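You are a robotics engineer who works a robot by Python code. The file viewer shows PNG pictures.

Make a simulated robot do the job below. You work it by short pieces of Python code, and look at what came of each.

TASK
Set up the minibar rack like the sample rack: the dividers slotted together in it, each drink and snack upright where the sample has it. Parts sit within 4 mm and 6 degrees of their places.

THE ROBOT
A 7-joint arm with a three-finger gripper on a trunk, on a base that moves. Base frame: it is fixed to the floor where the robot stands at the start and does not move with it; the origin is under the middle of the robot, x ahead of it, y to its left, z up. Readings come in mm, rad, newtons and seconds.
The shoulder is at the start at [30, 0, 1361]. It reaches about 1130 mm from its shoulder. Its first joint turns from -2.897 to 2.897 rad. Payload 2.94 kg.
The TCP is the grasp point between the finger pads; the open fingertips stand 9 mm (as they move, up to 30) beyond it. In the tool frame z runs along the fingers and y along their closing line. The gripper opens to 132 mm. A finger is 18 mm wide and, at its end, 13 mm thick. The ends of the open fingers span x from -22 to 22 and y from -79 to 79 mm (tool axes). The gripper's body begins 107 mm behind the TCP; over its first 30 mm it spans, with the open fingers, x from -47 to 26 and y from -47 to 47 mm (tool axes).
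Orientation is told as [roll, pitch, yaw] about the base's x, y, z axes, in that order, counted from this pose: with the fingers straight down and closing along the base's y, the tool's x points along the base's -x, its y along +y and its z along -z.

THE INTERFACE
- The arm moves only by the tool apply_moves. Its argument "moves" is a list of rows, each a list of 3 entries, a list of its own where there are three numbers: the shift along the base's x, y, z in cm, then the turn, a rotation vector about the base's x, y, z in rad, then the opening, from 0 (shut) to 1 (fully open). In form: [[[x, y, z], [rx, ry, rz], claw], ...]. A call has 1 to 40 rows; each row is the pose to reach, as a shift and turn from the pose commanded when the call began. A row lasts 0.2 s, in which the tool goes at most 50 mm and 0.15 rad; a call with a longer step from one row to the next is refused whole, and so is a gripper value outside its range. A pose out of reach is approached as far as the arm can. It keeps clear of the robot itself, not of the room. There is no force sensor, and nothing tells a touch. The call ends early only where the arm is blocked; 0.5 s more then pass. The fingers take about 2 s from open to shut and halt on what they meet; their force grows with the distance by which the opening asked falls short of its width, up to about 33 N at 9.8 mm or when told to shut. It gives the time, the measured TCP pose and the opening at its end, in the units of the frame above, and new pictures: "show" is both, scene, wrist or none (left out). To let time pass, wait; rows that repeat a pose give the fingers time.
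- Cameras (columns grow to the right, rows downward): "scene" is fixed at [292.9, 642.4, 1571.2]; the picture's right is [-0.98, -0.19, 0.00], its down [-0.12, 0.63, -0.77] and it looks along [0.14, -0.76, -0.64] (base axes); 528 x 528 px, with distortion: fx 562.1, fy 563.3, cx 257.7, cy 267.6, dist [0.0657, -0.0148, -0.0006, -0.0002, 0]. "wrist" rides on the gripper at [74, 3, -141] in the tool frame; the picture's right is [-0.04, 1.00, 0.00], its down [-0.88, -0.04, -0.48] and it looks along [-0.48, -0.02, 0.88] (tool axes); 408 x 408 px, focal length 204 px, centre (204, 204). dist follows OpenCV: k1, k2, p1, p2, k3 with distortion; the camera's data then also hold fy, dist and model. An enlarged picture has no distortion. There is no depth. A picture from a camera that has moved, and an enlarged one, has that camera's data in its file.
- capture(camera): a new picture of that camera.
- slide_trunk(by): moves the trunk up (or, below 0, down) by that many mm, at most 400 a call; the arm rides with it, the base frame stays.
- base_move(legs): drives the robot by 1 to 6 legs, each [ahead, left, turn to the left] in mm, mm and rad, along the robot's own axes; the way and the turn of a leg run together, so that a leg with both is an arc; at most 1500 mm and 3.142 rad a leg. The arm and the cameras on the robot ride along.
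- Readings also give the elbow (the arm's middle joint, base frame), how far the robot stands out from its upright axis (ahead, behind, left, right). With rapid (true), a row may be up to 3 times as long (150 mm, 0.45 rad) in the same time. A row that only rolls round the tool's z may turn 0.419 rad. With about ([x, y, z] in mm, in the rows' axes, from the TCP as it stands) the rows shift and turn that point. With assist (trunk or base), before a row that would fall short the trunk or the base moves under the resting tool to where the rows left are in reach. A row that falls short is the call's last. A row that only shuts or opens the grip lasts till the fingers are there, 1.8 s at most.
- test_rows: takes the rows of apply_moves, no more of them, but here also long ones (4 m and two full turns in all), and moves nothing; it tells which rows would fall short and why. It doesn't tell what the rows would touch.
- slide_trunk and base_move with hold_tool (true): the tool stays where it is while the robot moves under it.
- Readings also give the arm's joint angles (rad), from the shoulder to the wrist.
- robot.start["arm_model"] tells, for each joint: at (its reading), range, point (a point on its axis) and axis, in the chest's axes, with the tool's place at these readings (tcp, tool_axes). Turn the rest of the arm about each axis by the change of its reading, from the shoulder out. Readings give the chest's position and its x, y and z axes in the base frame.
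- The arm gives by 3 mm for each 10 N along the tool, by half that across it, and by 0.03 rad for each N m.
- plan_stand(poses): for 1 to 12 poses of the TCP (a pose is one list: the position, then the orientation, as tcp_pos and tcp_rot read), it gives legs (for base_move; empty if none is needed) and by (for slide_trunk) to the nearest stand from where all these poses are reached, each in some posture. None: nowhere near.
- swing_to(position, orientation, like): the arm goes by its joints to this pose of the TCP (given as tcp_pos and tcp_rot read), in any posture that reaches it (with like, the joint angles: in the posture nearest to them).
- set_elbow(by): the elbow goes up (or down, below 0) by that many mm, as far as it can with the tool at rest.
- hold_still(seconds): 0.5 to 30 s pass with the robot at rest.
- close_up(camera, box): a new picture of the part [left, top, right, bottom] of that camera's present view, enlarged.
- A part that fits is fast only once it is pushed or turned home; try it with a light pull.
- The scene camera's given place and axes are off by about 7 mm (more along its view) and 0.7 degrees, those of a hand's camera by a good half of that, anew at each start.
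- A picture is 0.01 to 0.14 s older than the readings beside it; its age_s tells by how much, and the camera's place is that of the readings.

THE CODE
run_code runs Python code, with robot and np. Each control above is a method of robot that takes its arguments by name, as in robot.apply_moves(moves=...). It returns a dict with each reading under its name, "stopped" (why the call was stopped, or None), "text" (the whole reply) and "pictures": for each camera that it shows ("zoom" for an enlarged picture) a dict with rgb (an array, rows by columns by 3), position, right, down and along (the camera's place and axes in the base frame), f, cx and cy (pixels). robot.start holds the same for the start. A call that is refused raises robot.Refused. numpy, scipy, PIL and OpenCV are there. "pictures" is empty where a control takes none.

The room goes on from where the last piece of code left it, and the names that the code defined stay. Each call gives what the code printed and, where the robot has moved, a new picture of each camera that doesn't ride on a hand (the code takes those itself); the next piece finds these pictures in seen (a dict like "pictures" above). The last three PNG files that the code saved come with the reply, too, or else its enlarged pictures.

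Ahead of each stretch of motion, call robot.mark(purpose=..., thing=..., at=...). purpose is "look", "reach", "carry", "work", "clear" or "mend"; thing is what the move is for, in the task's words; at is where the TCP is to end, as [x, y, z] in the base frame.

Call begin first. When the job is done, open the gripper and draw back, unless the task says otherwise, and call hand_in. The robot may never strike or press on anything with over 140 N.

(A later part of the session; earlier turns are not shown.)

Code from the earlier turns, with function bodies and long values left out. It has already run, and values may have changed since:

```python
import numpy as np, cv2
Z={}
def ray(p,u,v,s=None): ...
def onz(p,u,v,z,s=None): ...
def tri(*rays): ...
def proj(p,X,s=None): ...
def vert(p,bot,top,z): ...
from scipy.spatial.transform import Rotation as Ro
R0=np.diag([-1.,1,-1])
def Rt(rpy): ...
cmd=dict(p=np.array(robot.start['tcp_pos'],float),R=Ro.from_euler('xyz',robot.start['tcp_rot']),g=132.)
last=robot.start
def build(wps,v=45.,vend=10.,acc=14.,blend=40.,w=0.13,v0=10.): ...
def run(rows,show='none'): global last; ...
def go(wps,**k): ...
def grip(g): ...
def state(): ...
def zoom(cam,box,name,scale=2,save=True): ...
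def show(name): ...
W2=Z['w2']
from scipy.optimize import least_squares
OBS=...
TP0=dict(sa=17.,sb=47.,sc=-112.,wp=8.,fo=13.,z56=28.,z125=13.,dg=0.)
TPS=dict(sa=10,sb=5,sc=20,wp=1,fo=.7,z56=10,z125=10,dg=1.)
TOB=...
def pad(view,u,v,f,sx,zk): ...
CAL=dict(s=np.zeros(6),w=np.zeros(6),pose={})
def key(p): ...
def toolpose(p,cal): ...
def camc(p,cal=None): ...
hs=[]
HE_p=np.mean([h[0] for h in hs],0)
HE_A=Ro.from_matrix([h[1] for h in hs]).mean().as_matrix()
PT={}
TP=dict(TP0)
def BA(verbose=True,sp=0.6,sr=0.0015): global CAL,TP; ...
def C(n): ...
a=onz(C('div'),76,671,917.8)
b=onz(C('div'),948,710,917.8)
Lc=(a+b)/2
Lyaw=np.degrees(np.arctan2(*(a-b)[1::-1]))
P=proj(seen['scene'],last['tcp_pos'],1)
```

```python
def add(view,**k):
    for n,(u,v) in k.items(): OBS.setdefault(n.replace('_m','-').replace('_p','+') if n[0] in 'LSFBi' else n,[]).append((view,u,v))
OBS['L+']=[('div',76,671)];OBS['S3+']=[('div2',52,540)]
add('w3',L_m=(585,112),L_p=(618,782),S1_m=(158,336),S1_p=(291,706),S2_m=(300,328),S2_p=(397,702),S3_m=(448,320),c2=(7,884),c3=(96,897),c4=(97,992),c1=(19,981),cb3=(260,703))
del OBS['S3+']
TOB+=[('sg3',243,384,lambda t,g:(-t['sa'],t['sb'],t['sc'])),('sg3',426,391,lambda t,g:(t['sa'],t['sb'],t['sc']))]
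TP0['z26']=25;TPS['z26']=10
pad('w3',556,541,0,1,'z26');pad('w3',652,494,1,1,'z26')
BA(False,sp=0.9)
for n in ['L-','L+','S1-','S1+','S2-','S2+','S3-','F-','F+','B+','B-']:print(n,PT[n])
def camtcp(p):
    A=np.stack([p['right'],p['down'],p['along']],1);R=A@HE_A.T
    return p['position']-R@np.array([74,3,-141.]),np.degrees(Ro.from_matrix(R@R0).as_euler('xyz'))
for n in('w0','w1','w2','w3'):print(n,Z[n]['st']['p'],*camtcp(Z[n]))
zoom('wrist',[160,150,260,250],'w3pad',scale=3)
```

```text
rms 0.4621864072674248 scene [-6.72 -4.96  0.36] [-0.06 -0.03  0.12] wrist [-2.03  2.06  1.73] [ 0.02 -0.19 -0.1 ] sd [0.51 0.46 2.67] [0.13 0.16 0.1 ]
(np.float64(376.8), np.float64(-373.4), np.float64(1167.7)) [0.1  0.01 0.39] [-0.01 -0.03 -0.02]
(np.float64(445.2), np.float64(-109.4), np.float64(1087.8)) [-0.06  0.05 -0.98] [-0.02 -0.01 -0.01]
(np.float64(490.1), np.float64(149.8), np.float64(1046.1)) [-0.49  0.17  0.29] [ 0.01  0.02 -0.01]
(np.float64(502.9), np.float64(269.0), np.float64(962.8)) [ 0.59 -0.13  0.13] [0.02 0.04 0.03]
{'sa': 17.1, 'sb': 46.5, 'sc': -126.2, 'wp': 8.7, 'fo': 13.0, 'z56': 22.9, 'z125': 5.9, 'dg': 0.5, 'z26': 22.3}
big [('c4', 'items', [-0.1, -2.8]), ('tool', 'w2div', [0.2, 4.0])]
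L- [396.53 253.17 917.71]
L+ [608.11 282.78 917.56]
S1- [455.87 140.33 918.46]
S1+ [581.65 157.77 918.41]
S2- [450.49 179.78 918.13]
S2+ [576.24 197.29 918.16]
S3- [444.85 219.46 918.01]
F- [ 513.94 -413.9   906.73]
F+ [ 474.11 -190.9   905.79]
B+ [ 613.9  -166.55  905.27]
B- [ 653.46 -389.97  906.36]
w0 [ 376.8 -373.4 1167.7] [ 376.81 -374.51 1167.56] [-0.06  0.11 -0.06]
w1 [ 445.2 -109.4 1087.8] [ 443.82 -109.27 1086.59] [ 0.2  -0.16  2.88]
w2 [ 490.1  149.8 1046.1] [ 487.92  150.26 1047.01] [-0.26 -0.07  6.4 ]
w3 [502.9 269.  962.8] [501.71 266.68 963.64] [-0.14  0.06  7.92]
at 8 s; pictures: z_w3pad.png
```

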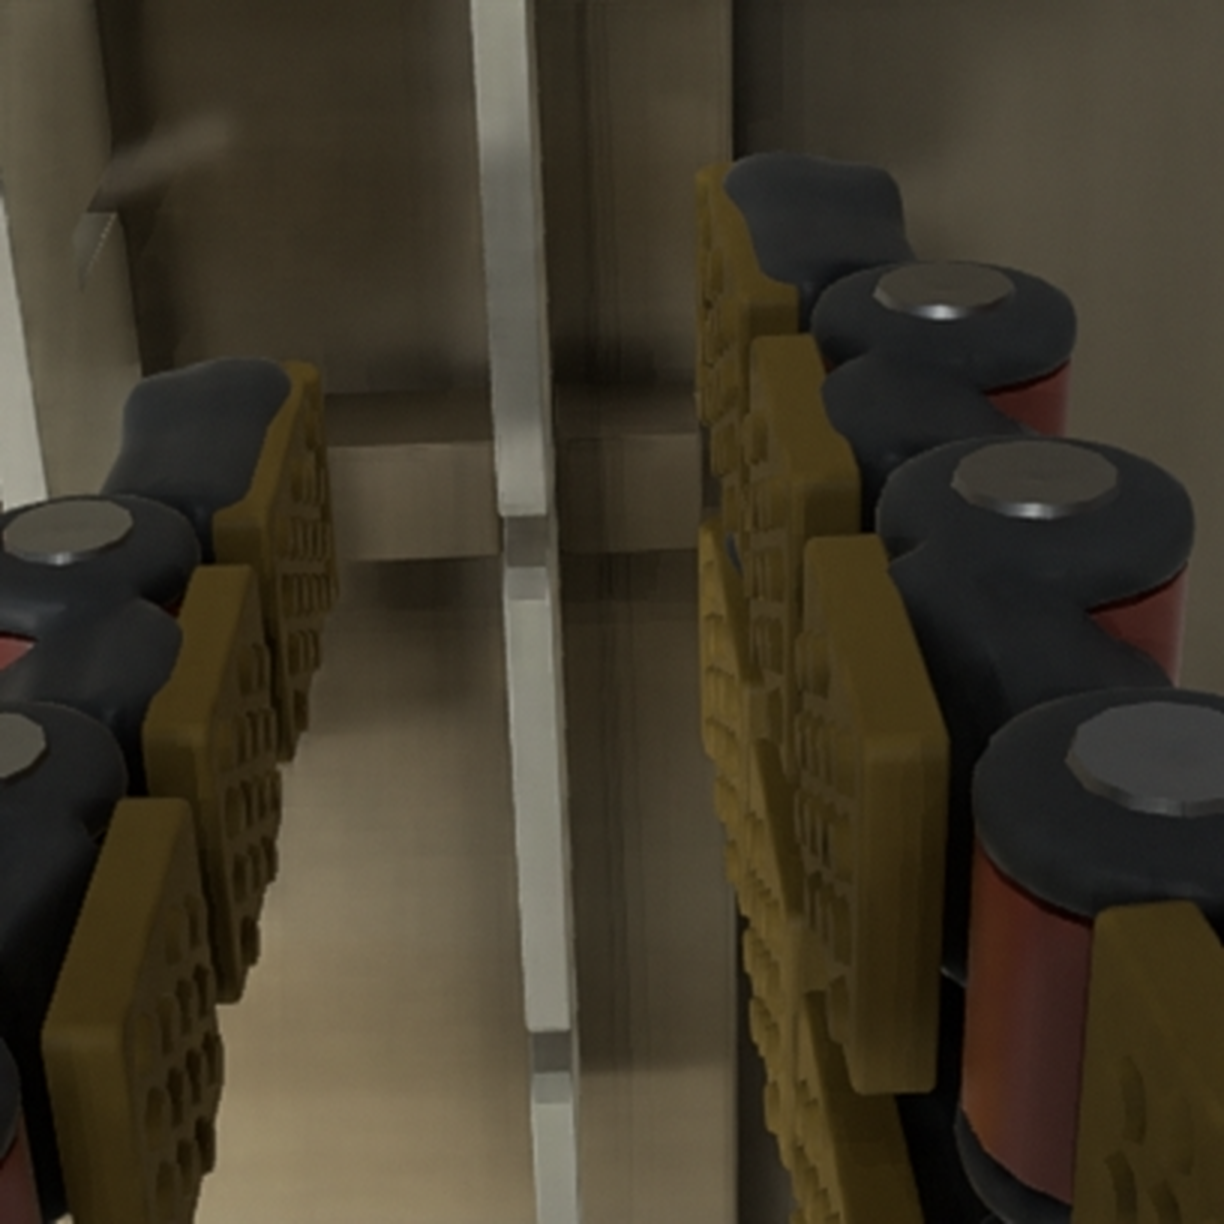

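```python
go([((502.4,267.6,918),7.95,20)],v=25,vend=5)
grip(0)
zoom('wrist',[0,0,408,408],'w4',scale=3)
zoom('scene',[55,345,245,525],'sg4')
```

```text
n 8 t 10.3 stopped None tcp [502.2, 267.9, 919.1] rot [-0.17  0.06  7.96] gap 19.5 | cmd [502.4 267.6 918. ] [0.   0.   7.95]
n 1 t 11.3 stopped None tcp [501.6, 269.0, 919.8] rot [-0.23  0.17  7.91] gap 3.8 | cmd [502.4 267.6 918. ] [0.   0.   7.95]
at 11 s; pictures: scene, z_w4.png, z_sg4.png
```

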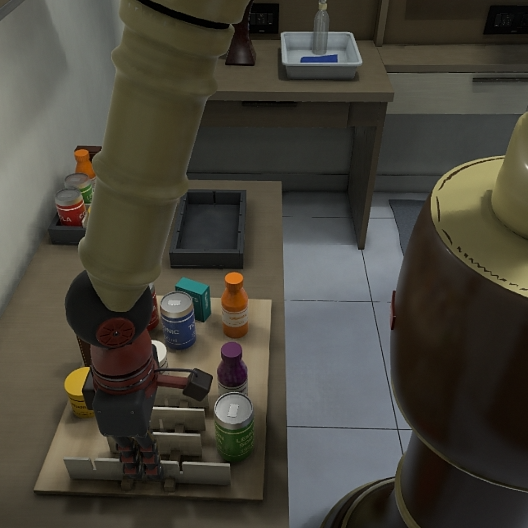

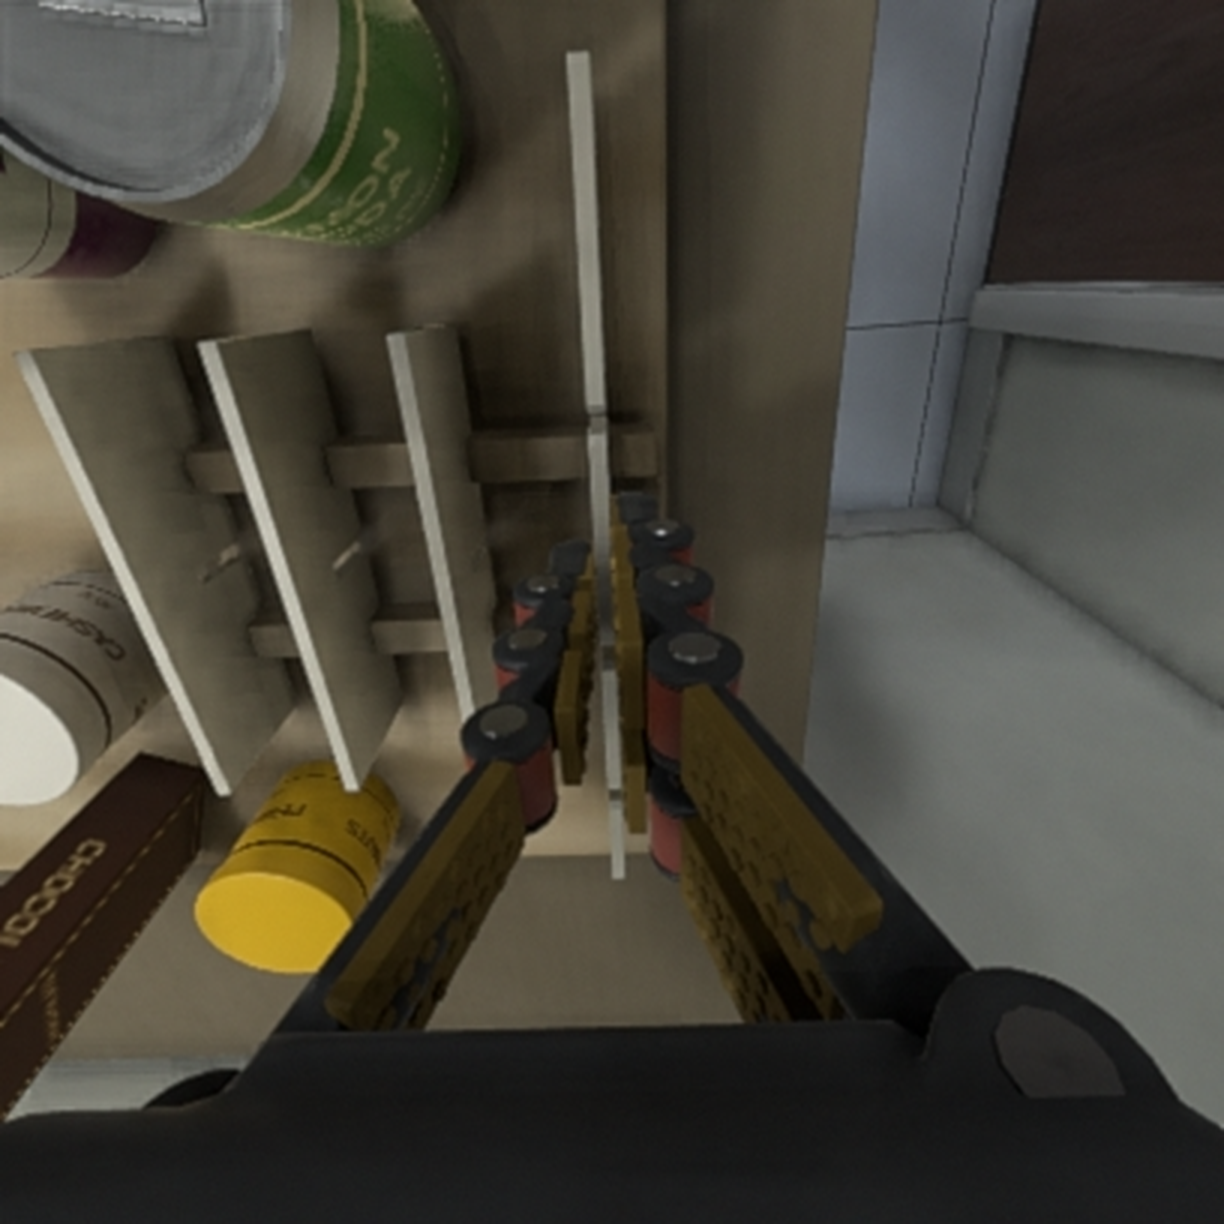

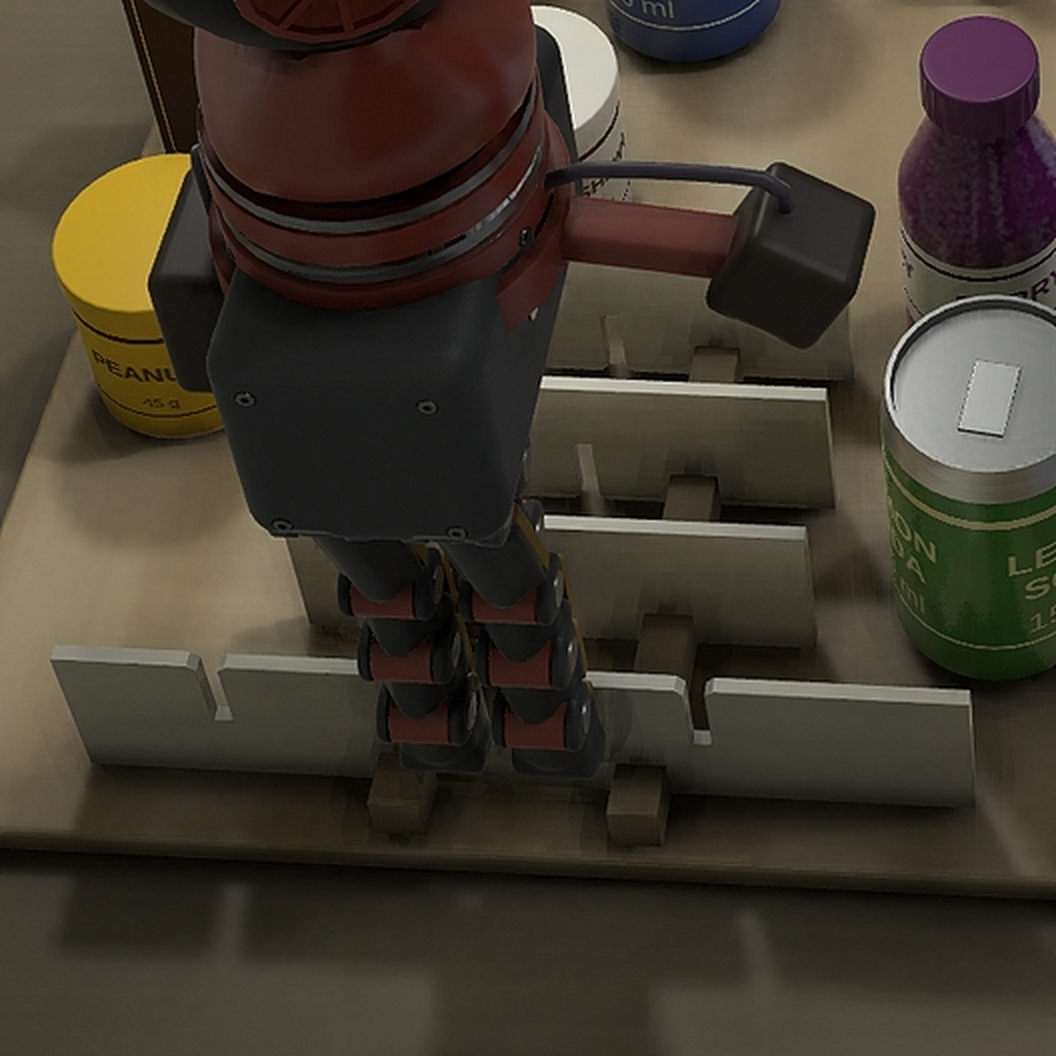

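```python
Rc=np.mean([PT[k] for k in('F-','F+','B+','B-')],0);print(Rc)
robot.mark(purpose='carry',thing='long divider',at=[float(Rc[0]),float(Rc[1]),922])
go([((502.4,267.6,965),7.95,0,25),((505,255,1075),5,0),((560,-200,1075),-76,0),((Rc[0],Rc[1],1020),-80.05,0),((Rc[0],Rc[1],966),-80.05,0)],blend=45,vend=6)
zoom('wrist',[0,0,408,408],'w5',scale=3)
zoom('scene',[150,165,270,285],'sg5')
```

```text
[ 563.86 -290.33  906.04]
n 20 t 16.3 stopped None tcp [563.3, -288.1, 967.5] rot [ -0.29  -0.11 -80.1 ] gap 3.8 | cmd [ 563.86 -290.33  966.  ] [  0.     0.   -80.05]
at 16 s; pictures: scene, z_w5.png, z_sg5.png
```

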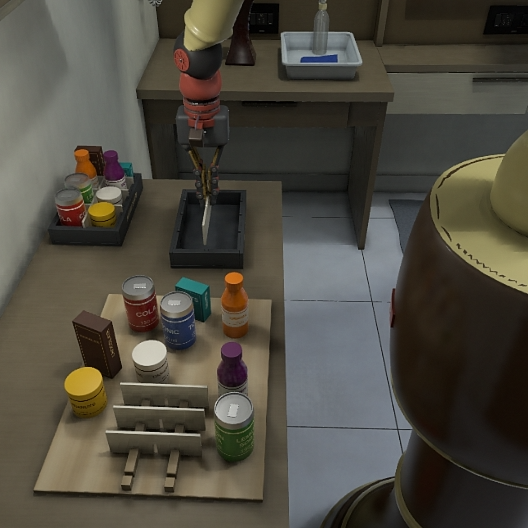

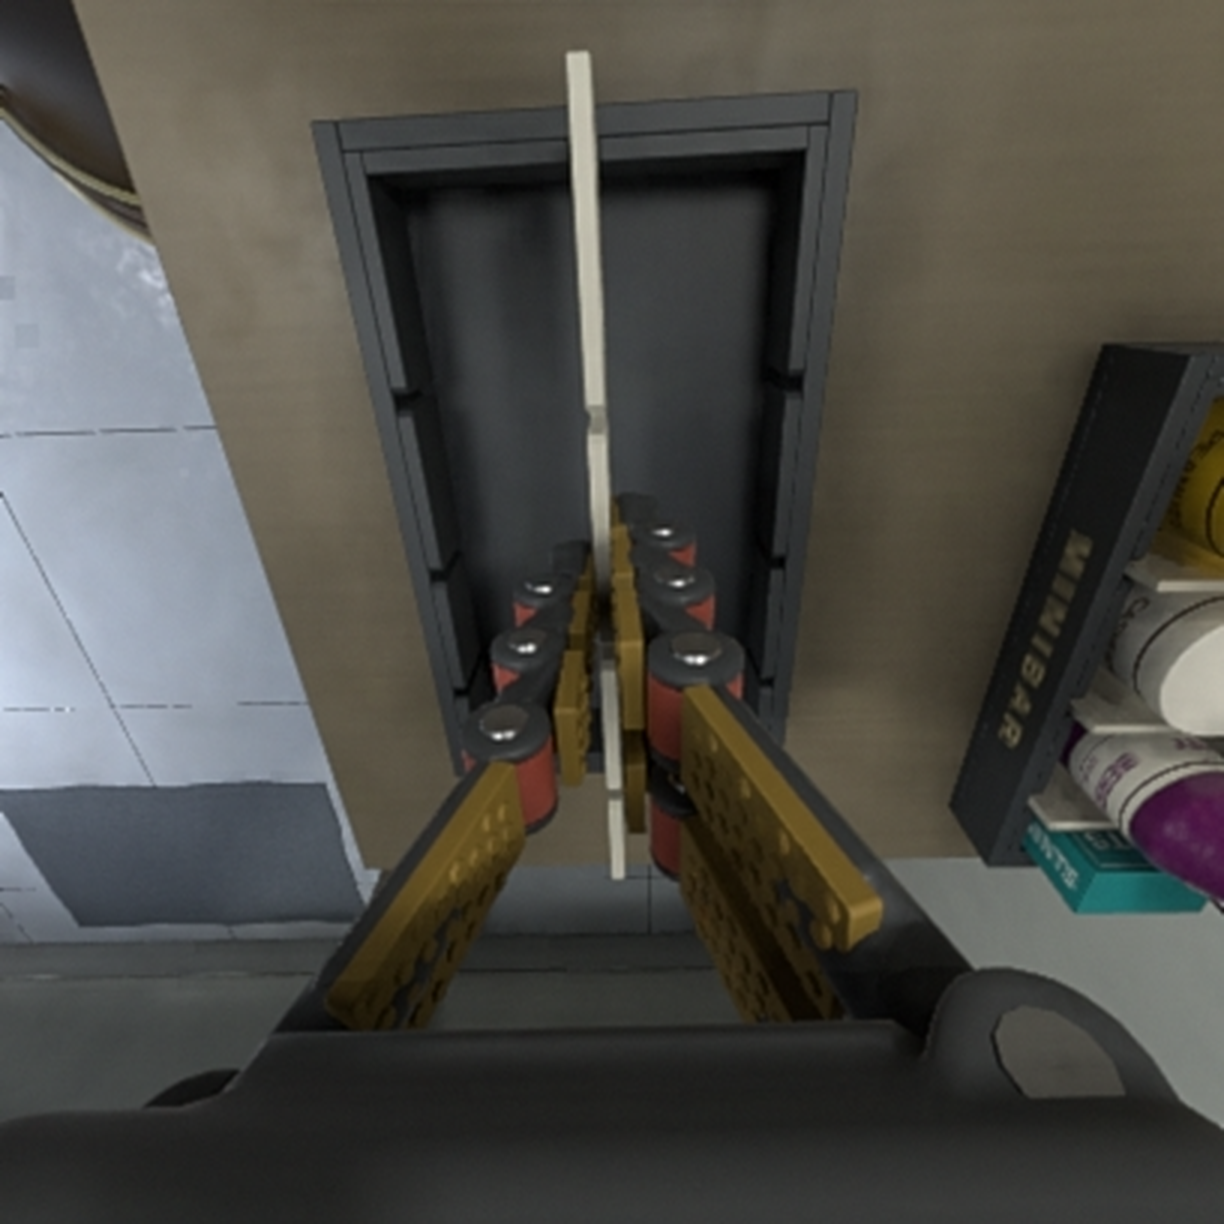

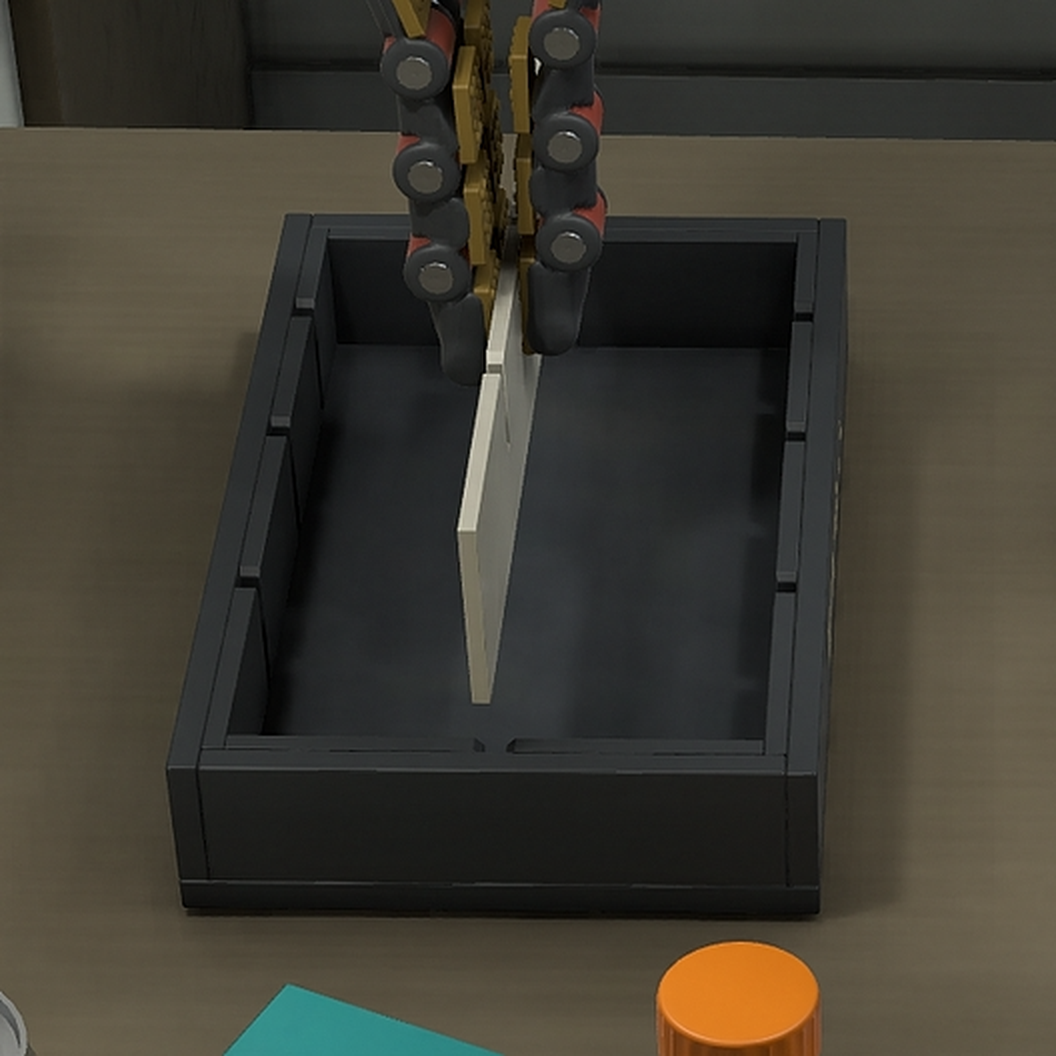

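```python
zoom('wrist',[100,5,295,200],'w5near',scale=3)
zoom('wrist',[130,150,280,300],'w5far',scale=3)
zoom('scene',[190,220,226,256],'sg5n')
```

```text
at 16 s; pictures: z_w5near.png, z_w5far.png, z_sg5n.png
```

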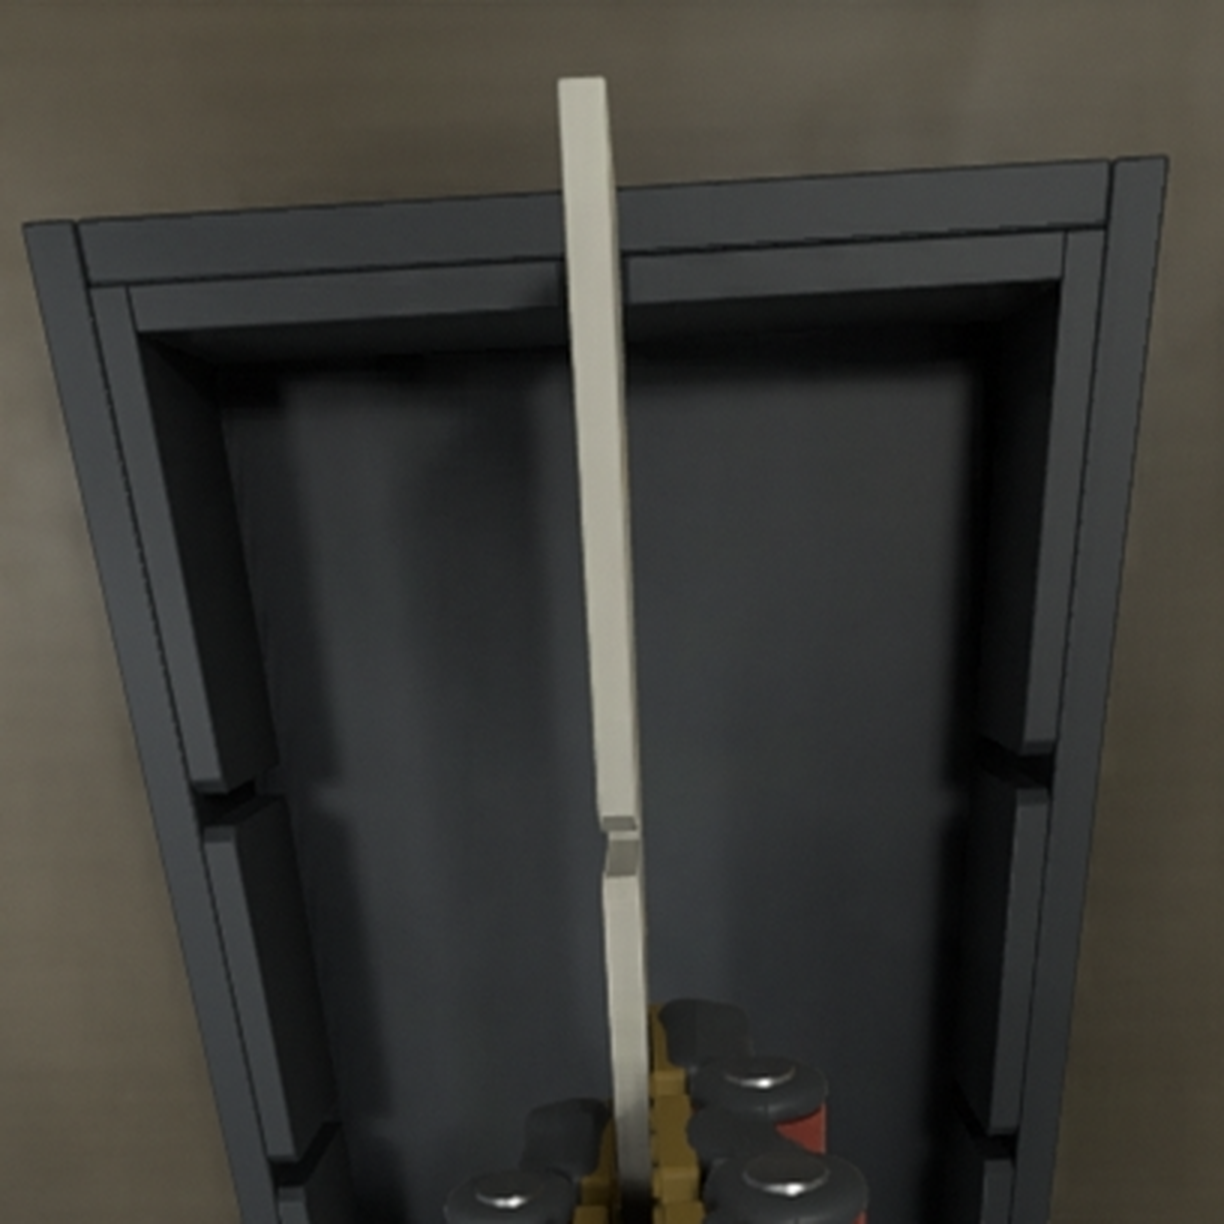

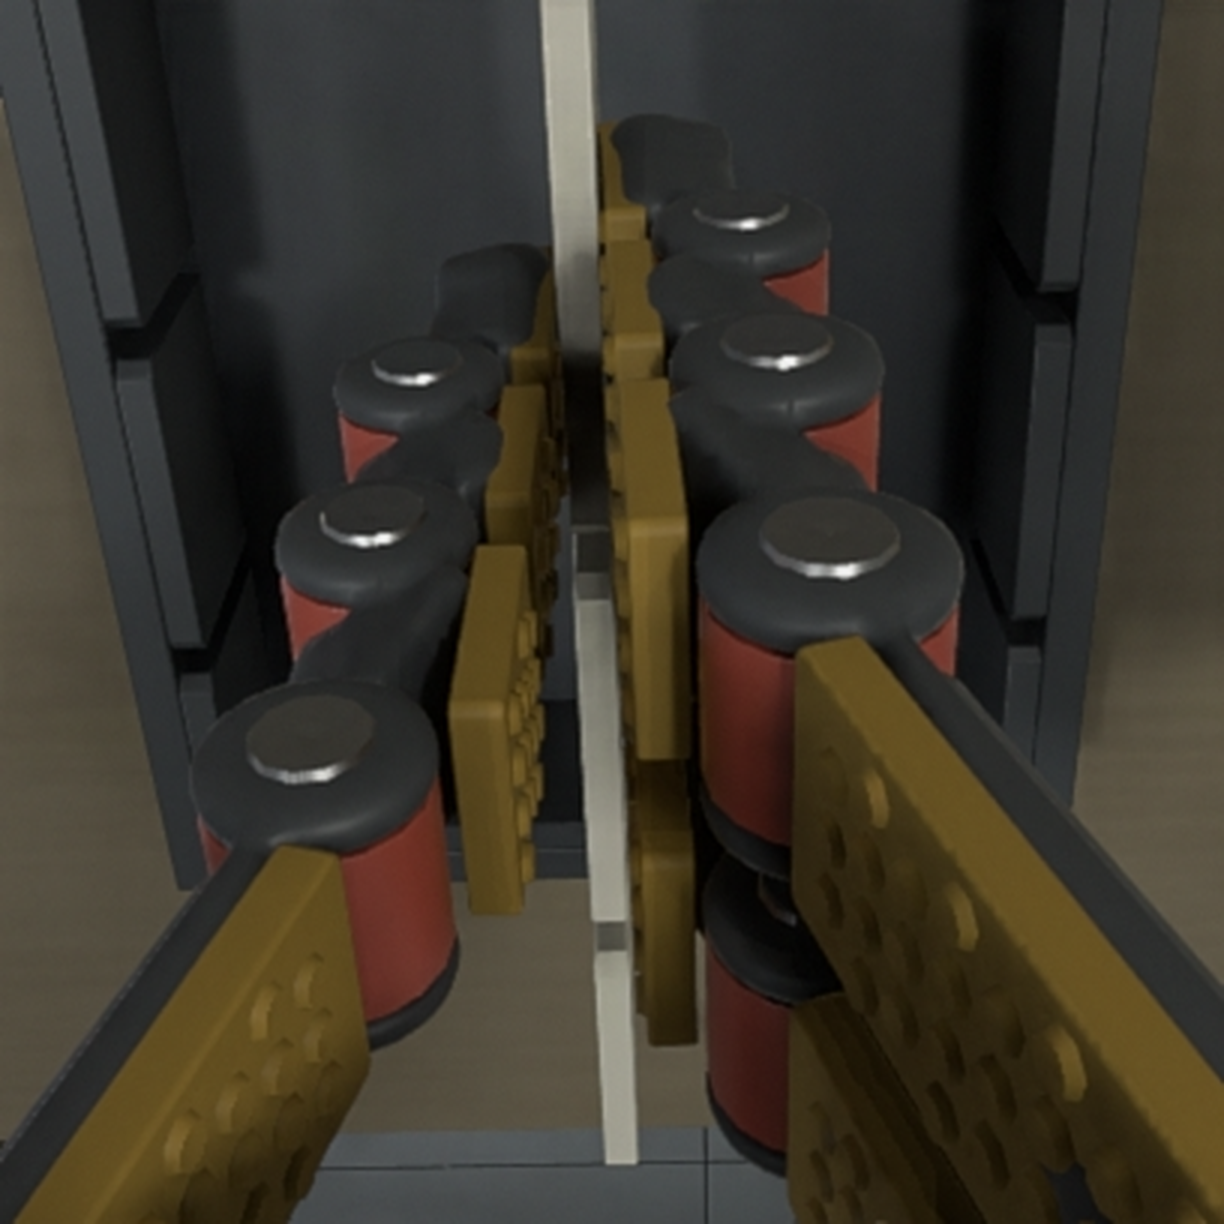

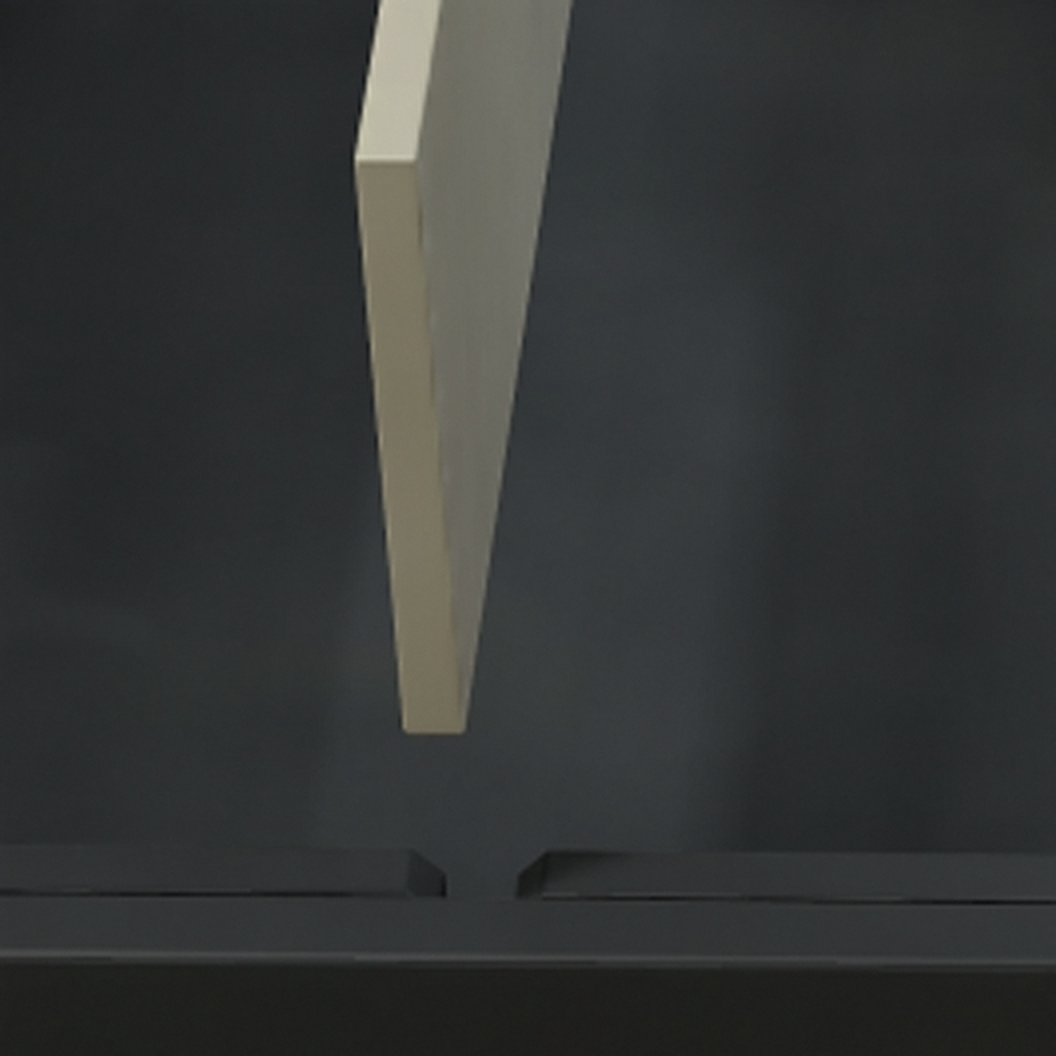

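```python
add('w5near',F_p=(22,224),B_p=(1169,155),iF_p=(137,333),iB_p=(1061,279))
add('w5far',F_m=(178,890))
add('sg5',F_p=(816,773),B_p=(166,766),F_m=(846,219),B_m=(286,214))
OBS['oF+']=[('w5near',91,287),('srack',872,800)];OBS['oB+']=[('w5near',1105,228),('srack',141,795)]
OBS['Lh_near']=[('w5near',582,77),('sg5n',387,160)]
OBS['gF3']=[('w5near',212,810),('srack',873,586),('w1rack',708,354)]
OBS['gB3']=[('w5near',1036,772),('srack',201,579),('w1rack',893,801)]
OBS['gF2']=[('w5far',131,345),('srack',885,396),('w1rack',446,399)]
OBS['gB2']=[('w5far',1057,308),('srack',240,391)]
OBS['gF1']=[('w5far',190,663),('srack',894,247),('w1rack',229,436)]
OBS['gB1']=[('w5far',1025,635),('srack',270,241)]
add('w4',S1_m=(23,355),S1_p=(223,795),S2_m=(207,343),S2_p=(351,790),S3_m=(396,335))
TOB+=[('sg4',281,526,lambda t,g:(-t['sa'],t['sb'],t['sc'])),('sg4',456,534,lambda t,g:(t['sa'],t['sb'],t['sc']))]
BA(False,sp=0.7)
def rackframe():
    global Rc,Ru,Rv,Ryaw,Rz
    c=np.array([PT[k] for k in('F-','F+','B+','B-')]);Rc=c.mean(0);Rz=Rc[2]
    v=(c[1]-c[0]+c[2]-c[3])[:2];u=(c[3]-c[0]+c[2]-c[1])[:2]
    a=np.arctan2(u[1]-v[0],u[0]+v[1]);Ryaw=np.degrees(a);Ru=np.array([np.cos(a),np.sin(a),0]);Rv=np.array([-np.sin(a),np.cos(a),0])
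rackframe()
def rf(X): d=np.array(X)-Rc;return np.array([d@Ru,d@Rv,X[2]])
def fr(u,v,z): X=Rc+u*Ru+v*Rv;X[2]=z;return X
print(Rc,Ryaw)
for n in['F-','F+','B+','B-','iF+','iB+','iF-','iB-','oF+','oB+','gF1','gB1','gF2','gB2','gF3','gB3','Lh_near']:print(n,rf(PT[n]))
tp4,tR4=toolpose(Z['w4'],CAL);tp5,tR5=toolpose(Z['w5'],CAL)
for uv in[(578,52),(618,878)]:
    X=onz(C('w4'),*uv,PT['L-'][2]);t=tR4.T@(X-tp4);X5=tp5+tR5@t;print('in tool',t,'now',rf(X5),'bottom',rf(X5+tR5[:,2]*46.5))
print('tcp',rf(tp5),'cmd',rf(cmd['p']))
print('groove near',rf(onz(C('sg5n'),480,897,Rz)),rf(onz(C('srack'),595,146,Rz)))
Xn=PT['Lh_near'];print('bottom near',rf(tri((Xn,tR5[:,2]),ray(C('sg5n'),435,733))[0]),tri((Xn,tR5[:,2]),ray(C('sg5n'),435,733))[1])
print('seam far',rf(onz(C('w5far'),560,849,Rz)),'outer',rf(onz(C('w5far'),560,879,Rz)))
```

```text
rms 0.469169859223907 scene [-5.69 -6.05  0.09] [-0.04  0.11  0.12] wrist [-2.32  1.82  1.49] [-0.06 -0.03 -0.13] sd [0.41 0.36 2.61] [0.1  0.11 0.08]
(np.float64(376.8), np.float64(-373.4), np.float64(1167.7)) [0.18 0.18 0.25] [-0.   -0.03 -0.01]
(np.float64(445.2), np.float64(-109.4), np.float64(1087.8)) [-0.31  0.39 -0.84] [-0.07 -0.02 -0.  ]
(np.float64(490.1), np.float64(149.8), np.float64(1046.1)) [-0.87 -0.02  0.25] [ 0.02  0.03 -0.02]
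(np.float64(501.6), np.float64(269.0), np.float64(919.8)) [ 0.62  0.27 -0.11] [0.   0.03 0.01]
(np.float64(502.9), np.float64(269.0), np.float64(962.8)) [-0.03 -0.38  0.26] [0.03 0.04 0.01]
(np.float64(563.3), np.float64(-288.1), np.float64(967.5)) [ 0.37 -0.38  0.02] [ 0.01 -0.02 -0.02]
{'sa': 17.1, 'sb': 46.5, 'sc': -126.0, 'wp': 8.8, 'fo': 13.0, 'z56': 23.2, 'z125': 6.2, 'dg': 0.6, 'z26': 22.6}
big [('c4', 'items', [-0.1, -2.8]), ('tool', 'w2div', [0.3, 4.1])]
[ 562.66 -289.58  906.22] 10.072693252231272
F- [ -70.6  -113.1   906.68]
F+ [-70.77 113.29 906.12]
B+ [ 70.59 113.54 906.06]
B- [  70.79 -113.73  906.  ]
iF+ [-58.93 101.66 906.22]
iB+ [ 58.68 101.84 906.37]
iF- [ -58.53 -102.24  905.88]
iB- [  58.7  -102.26  906.22]
oF+ [-63.77 106.6  906.34]
oB+ [ 63.85 106.83 906.01]
gF1 [-61.41 -68.93 907.12]
gB1 [ 61.15 -69.2  907.08]
gF2 [-61.32 -17.84 906.43]
gB2 [ 61.19 -17.35 906.83]
gF3 [-61.66  42.98 906.28]
gB3 [ 61.21  43.03 906.3 ]
Lh_near [  1.83 108.88 966.7 ]
in tool [108.31   0.21   1.72] now [  1.74 109.21 965.61] bottom [  1.53 109.13 919.11]
in tool [-105.69   -0.77    0.97] now [   0.06 -104.78  966.75] bottom [  -0.15 -104.87  920.25]
tcp [  1.19   0.91 967.52] cmd [  1.04  -0.95 966.  ]
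groove near [ -0.56 106.8  906.22] [   0.13 -106.84  906.22]
bottom near [  1.49 108.78 921.21] [0.13310403662876902, 0.1331040366289218]
seam far [  -9.1  -107.97  906.22] outer [  -9.46 -114.26  906.22]
at 16 s; pictures: none, as the robot has not moved
```

```python
def yaw(): return cmd['R'].as_euler('xyz',degrees=True)[2]
def rel(du=0,dv=0,dz=0): return cmd['p']+du*Ru+dv*Rv+np.array([0,0,dz])
go([(rel(-0.9,-2.6,-10.5),yaw()+0.4,0)],v=8,v0=5,vend=3)
zoom('wrist',[100,5,295,200],'w6near',scale=3)
zoom('scene',[190,222,226,258],'sg6n')
zoom('wrist',[130,160,280,310],'w6far',scale=3)
```

```text
n 4 t 17.4 stopped None tcp [564.0, -292.0, 957.2] rot [  0.34   0.06 -79.53] gap 3.8 | cmd [ 563.42 -293.05  955.5 ] [  0.     0.   -79.65]
at 17 s; pictures: scene, z_w6near.png, z_sg6n.png, z_w6far.png
```

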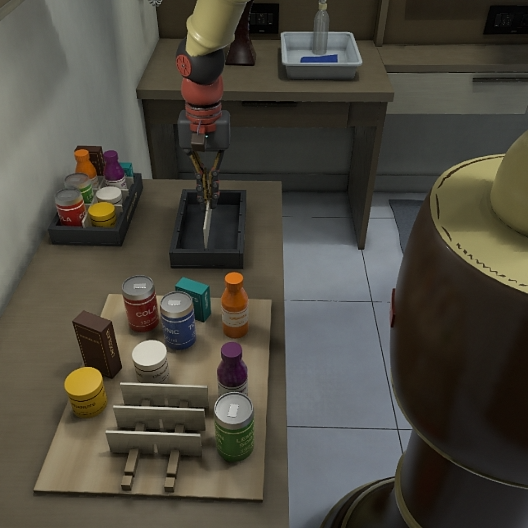

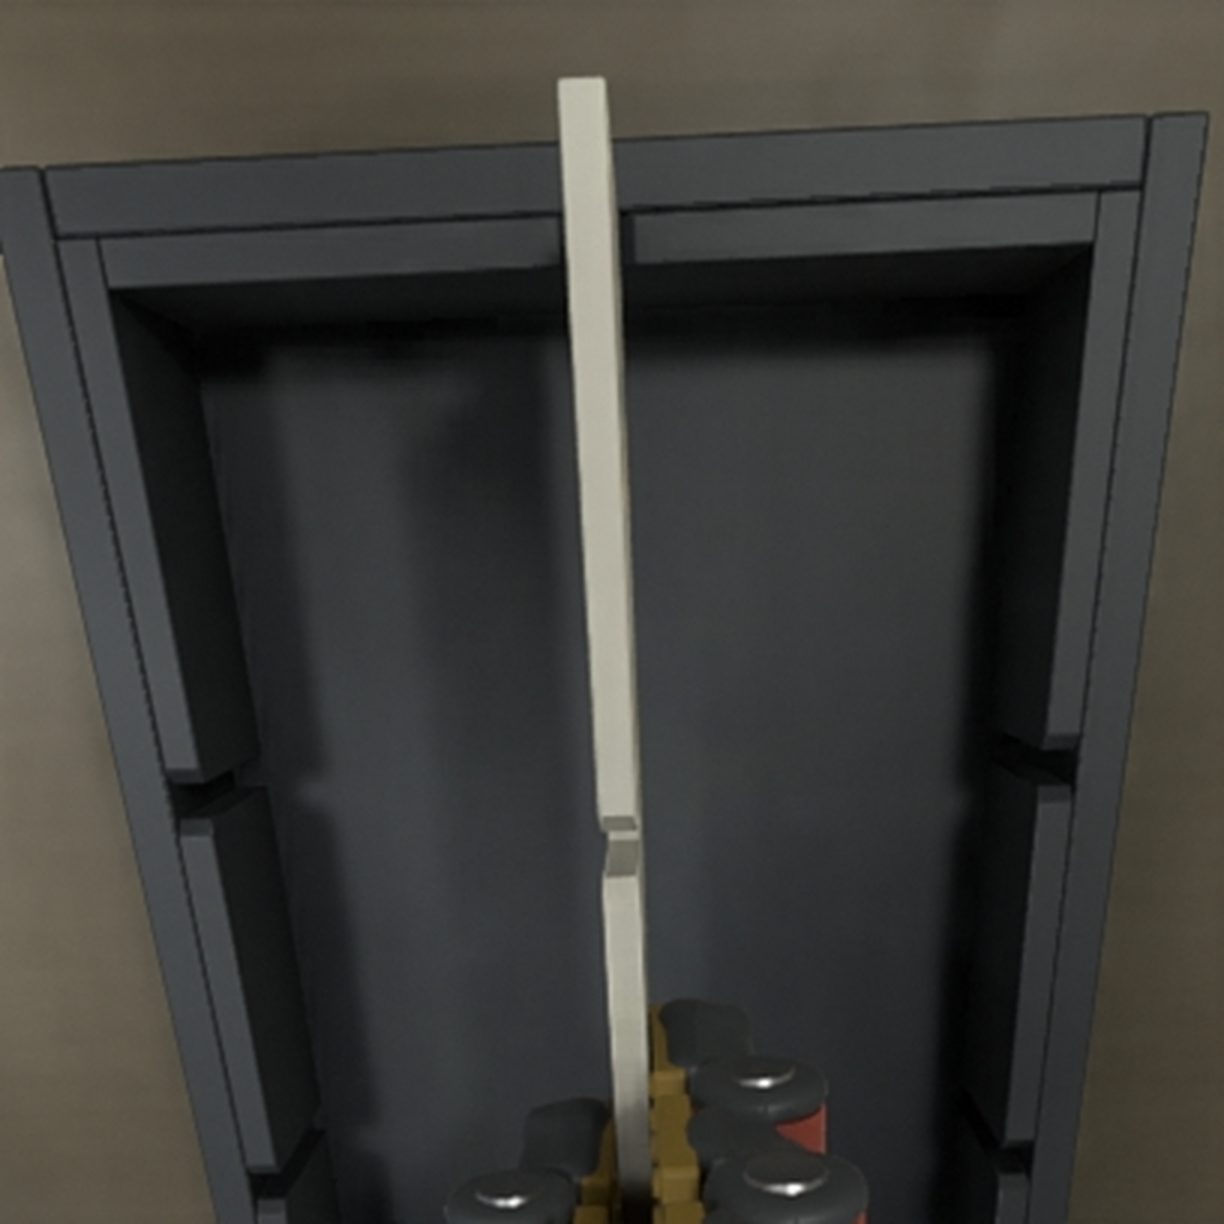

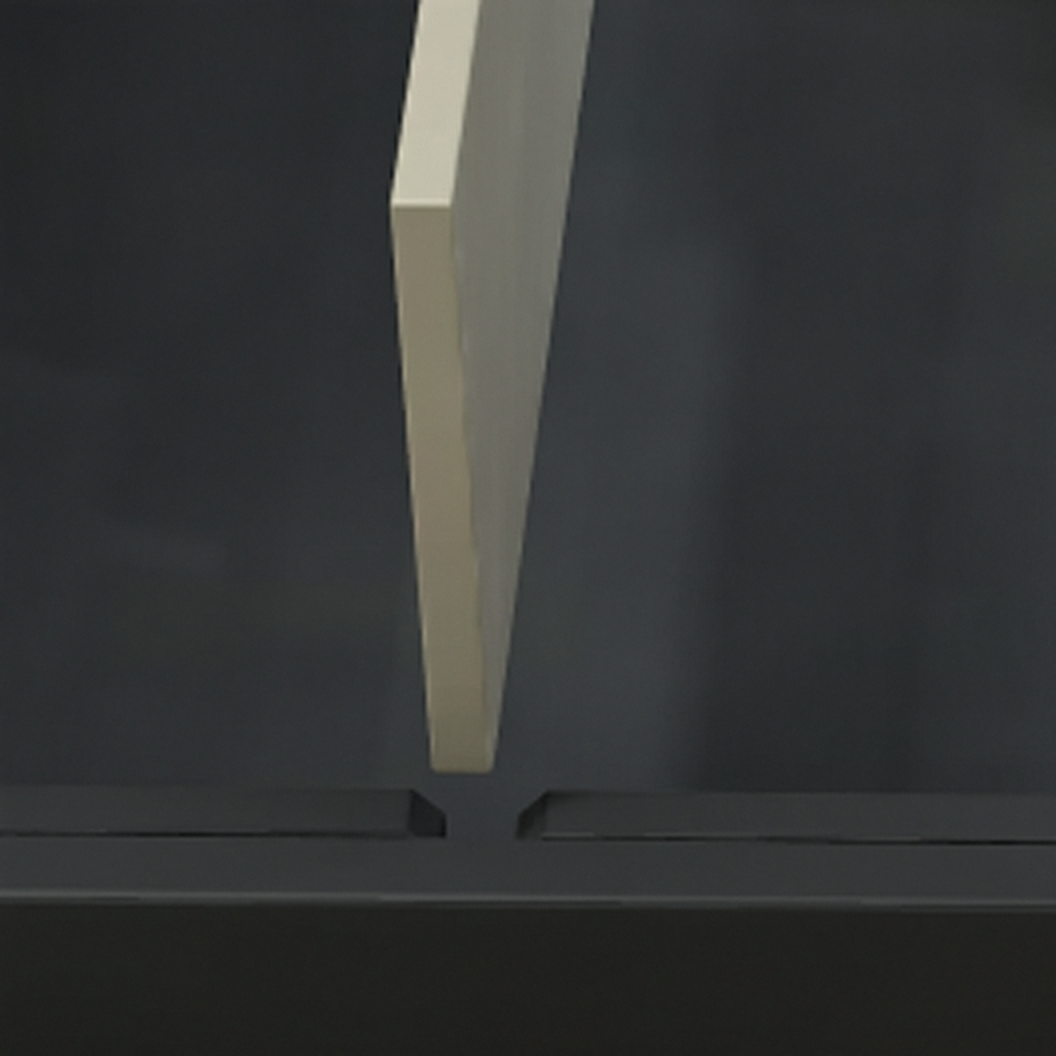

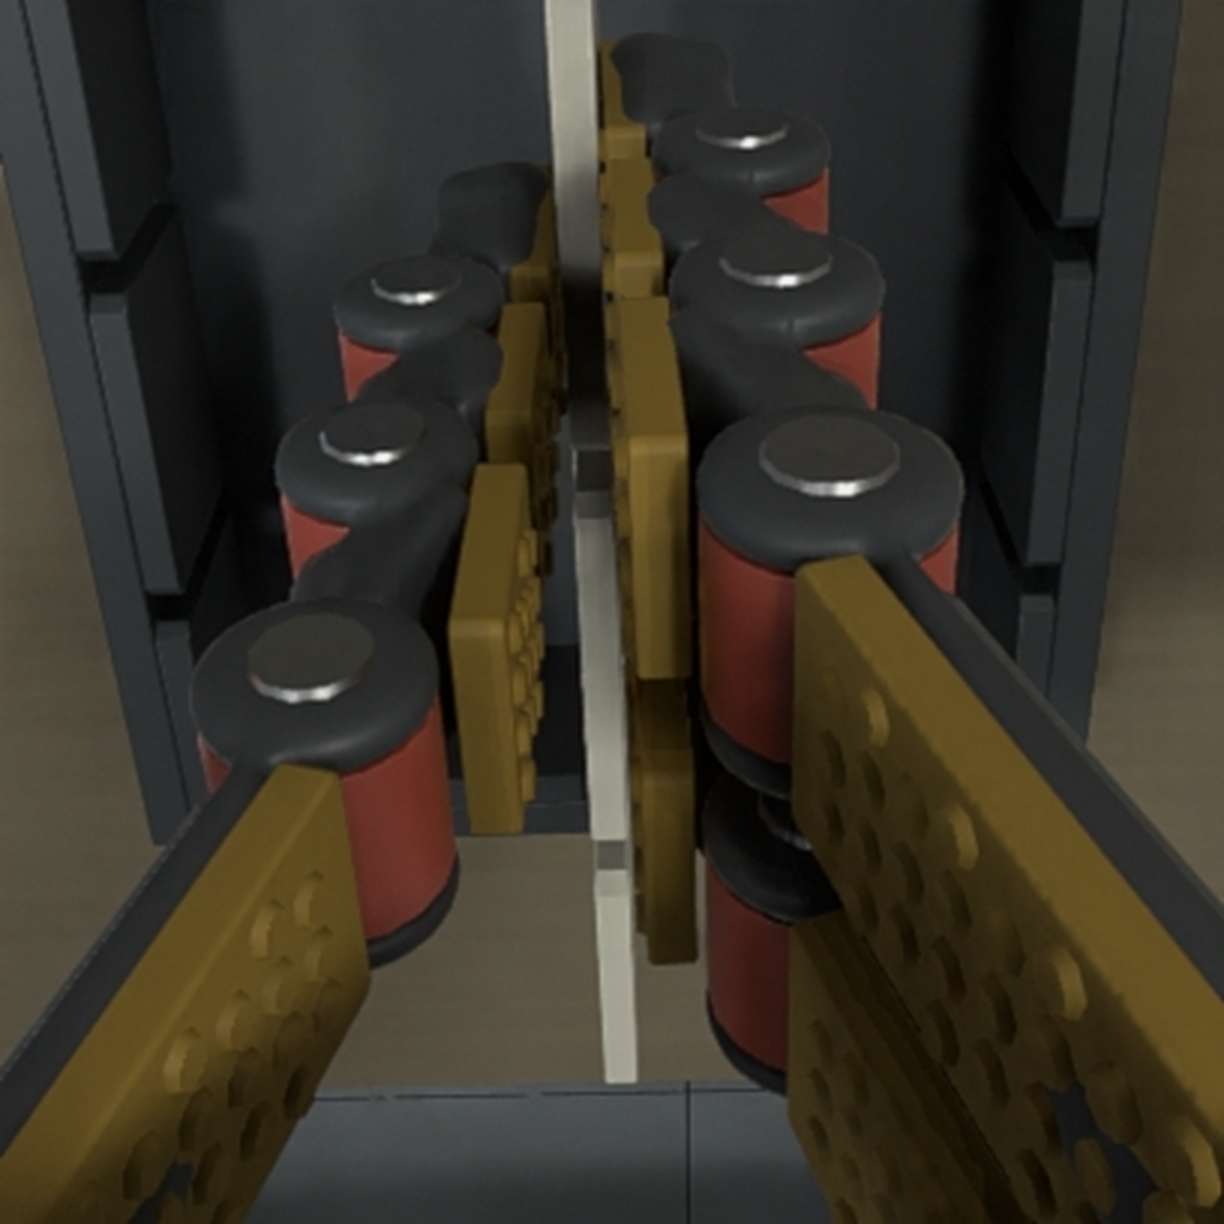

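```python
def pnp(obs,sp=1.5,sr=0.004):
    k=key(Z[obs[0][0]])
    def res(x):
        cal=dict(CAL);cal['pose']={k:x}
        r=[]
        for v,n,u,w in obs: r+=list((proj(camc(Z[v],cal),PT[n] if isinstance(n,str) else n)-[u,w])/Z[v]['scale'])
        return np.r_[r,x[:3]/sp,x[3:]/sr]
    s=least_squares(res,np.zeros(6),x_scale=[1,1,1,.003,.003,.003]);CAL['pose'][k]=s.x
    print('pose corr',s.x[:3],np.degrees(s.x[3:]),'res',s.fun[:-6])
    return toolpose(Z[obs[0][0]],CAL)
tp,tR=pnp([('w6near','B+',1209,112),('w6near','oF+',57,238),('w6near','oB+',1142,188),('w6near','iF+',108,290),('w6near','iB+',1095,241),('w6near','gF3',190,801),('w6near','gB3',1058,767),('w6far','F-',153,845),('w6far','gF2',103,277),('w6far','gB2',1076,243),('w6far','gF1',168,609),('w6far','gB1',1040,583)])
tn=tR5.T@(PT['Lh_near']-tp5);tf=np.array([-105.69,-.77,.97])
print(tn)
for t in(tn,tf): X=tp+tR@t;print(rf(X),rf(X+tR[:,2]*46))
Xn,e=tri(ray(C('w6near'),582,77),ray(C('sg6n'),422,205));print(rf(Xn),e,rf(tri((Xn,tR[:,2]),ray(C('sg6n'),462,772))[0]))
```

```text
pose corr [-0.51  0.73  0.11] [ 0.01  0.04 -0.12] res [ 0.25 -0.36  0.37  0.08  0.01  0.08  0.38 -0.58 -0.58  0.64 -0.52 -0.09
  0.07 -0.23  0.15 -0.68 -0.1   0.86  0.28 -0.06 -0.65  0.32  0.16 -0.21]
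[107.98   0.29   0.63]
[  0.28 106.17 956.82] [  0.52 106.23 910.82]
[   0.27 -107.5   956.2 ] [   0.51 -107.44  910.2 ]
[  0.35 106.2  956.74] [0.0023822410810616884, 0.002382241080912644] [  0.49 106.24 911.18]
at 17 s; pictures: none, as the robot has not moved
```

```python
def rows_from(lst,g=None):
    out=[]
    for p,R in lst: out.append([[float(a) for a in (np.array(p)-cmd['p'])/10],[float(a) for a in (R*cmd['R'].inv()).as_rotvec()],(cmd['g'] if g is None else g)/132])
    return out
Rb=cmd['R']
def tl(deg,ax): return Ro.from_rotvec(np.radians(deg)*ax)*Rb
seq=[(rel(-.2,0,-1),tl(-.8,Ru)),(rel(-.4,0,-3),tl(-1.5,Ru)),(rel(-.4,0.2,-5.2),tl(-1.5,Ru)),(rel(-.4,1.3,-5.8),tl(-1.5,Ru)),(rel(-.4,2.0,-6.2),tl(-1.5,Ru)),(rel(-.4,2.0,-8),tl(-1.4,Ru)),(rel(-.4,1.5,-11),tl(-.9,Ru)),(rel(-.4,.8,-14),tl(-.4,Ru)),(rel(-.4,.3,-17),tl(-.2,Ru))]
run(rows_from(seq))
zoom('wrist',[0,0,408,408],'w7',scale=3)
zoom('scene',[150,165,270,285],'sg7')
```

```text
n 9 t 19.5 stopped None tcp [562.3, -290.6, 940.1] rot [ -0.11  -0.4  -79.64] gap 3.8 | cmd [ 562.98 -292.82  938.5 ] [ -0.    -0.2  -79.65]
at 20 s; pictures: scene, z_w7.png, z_sg7.png
```

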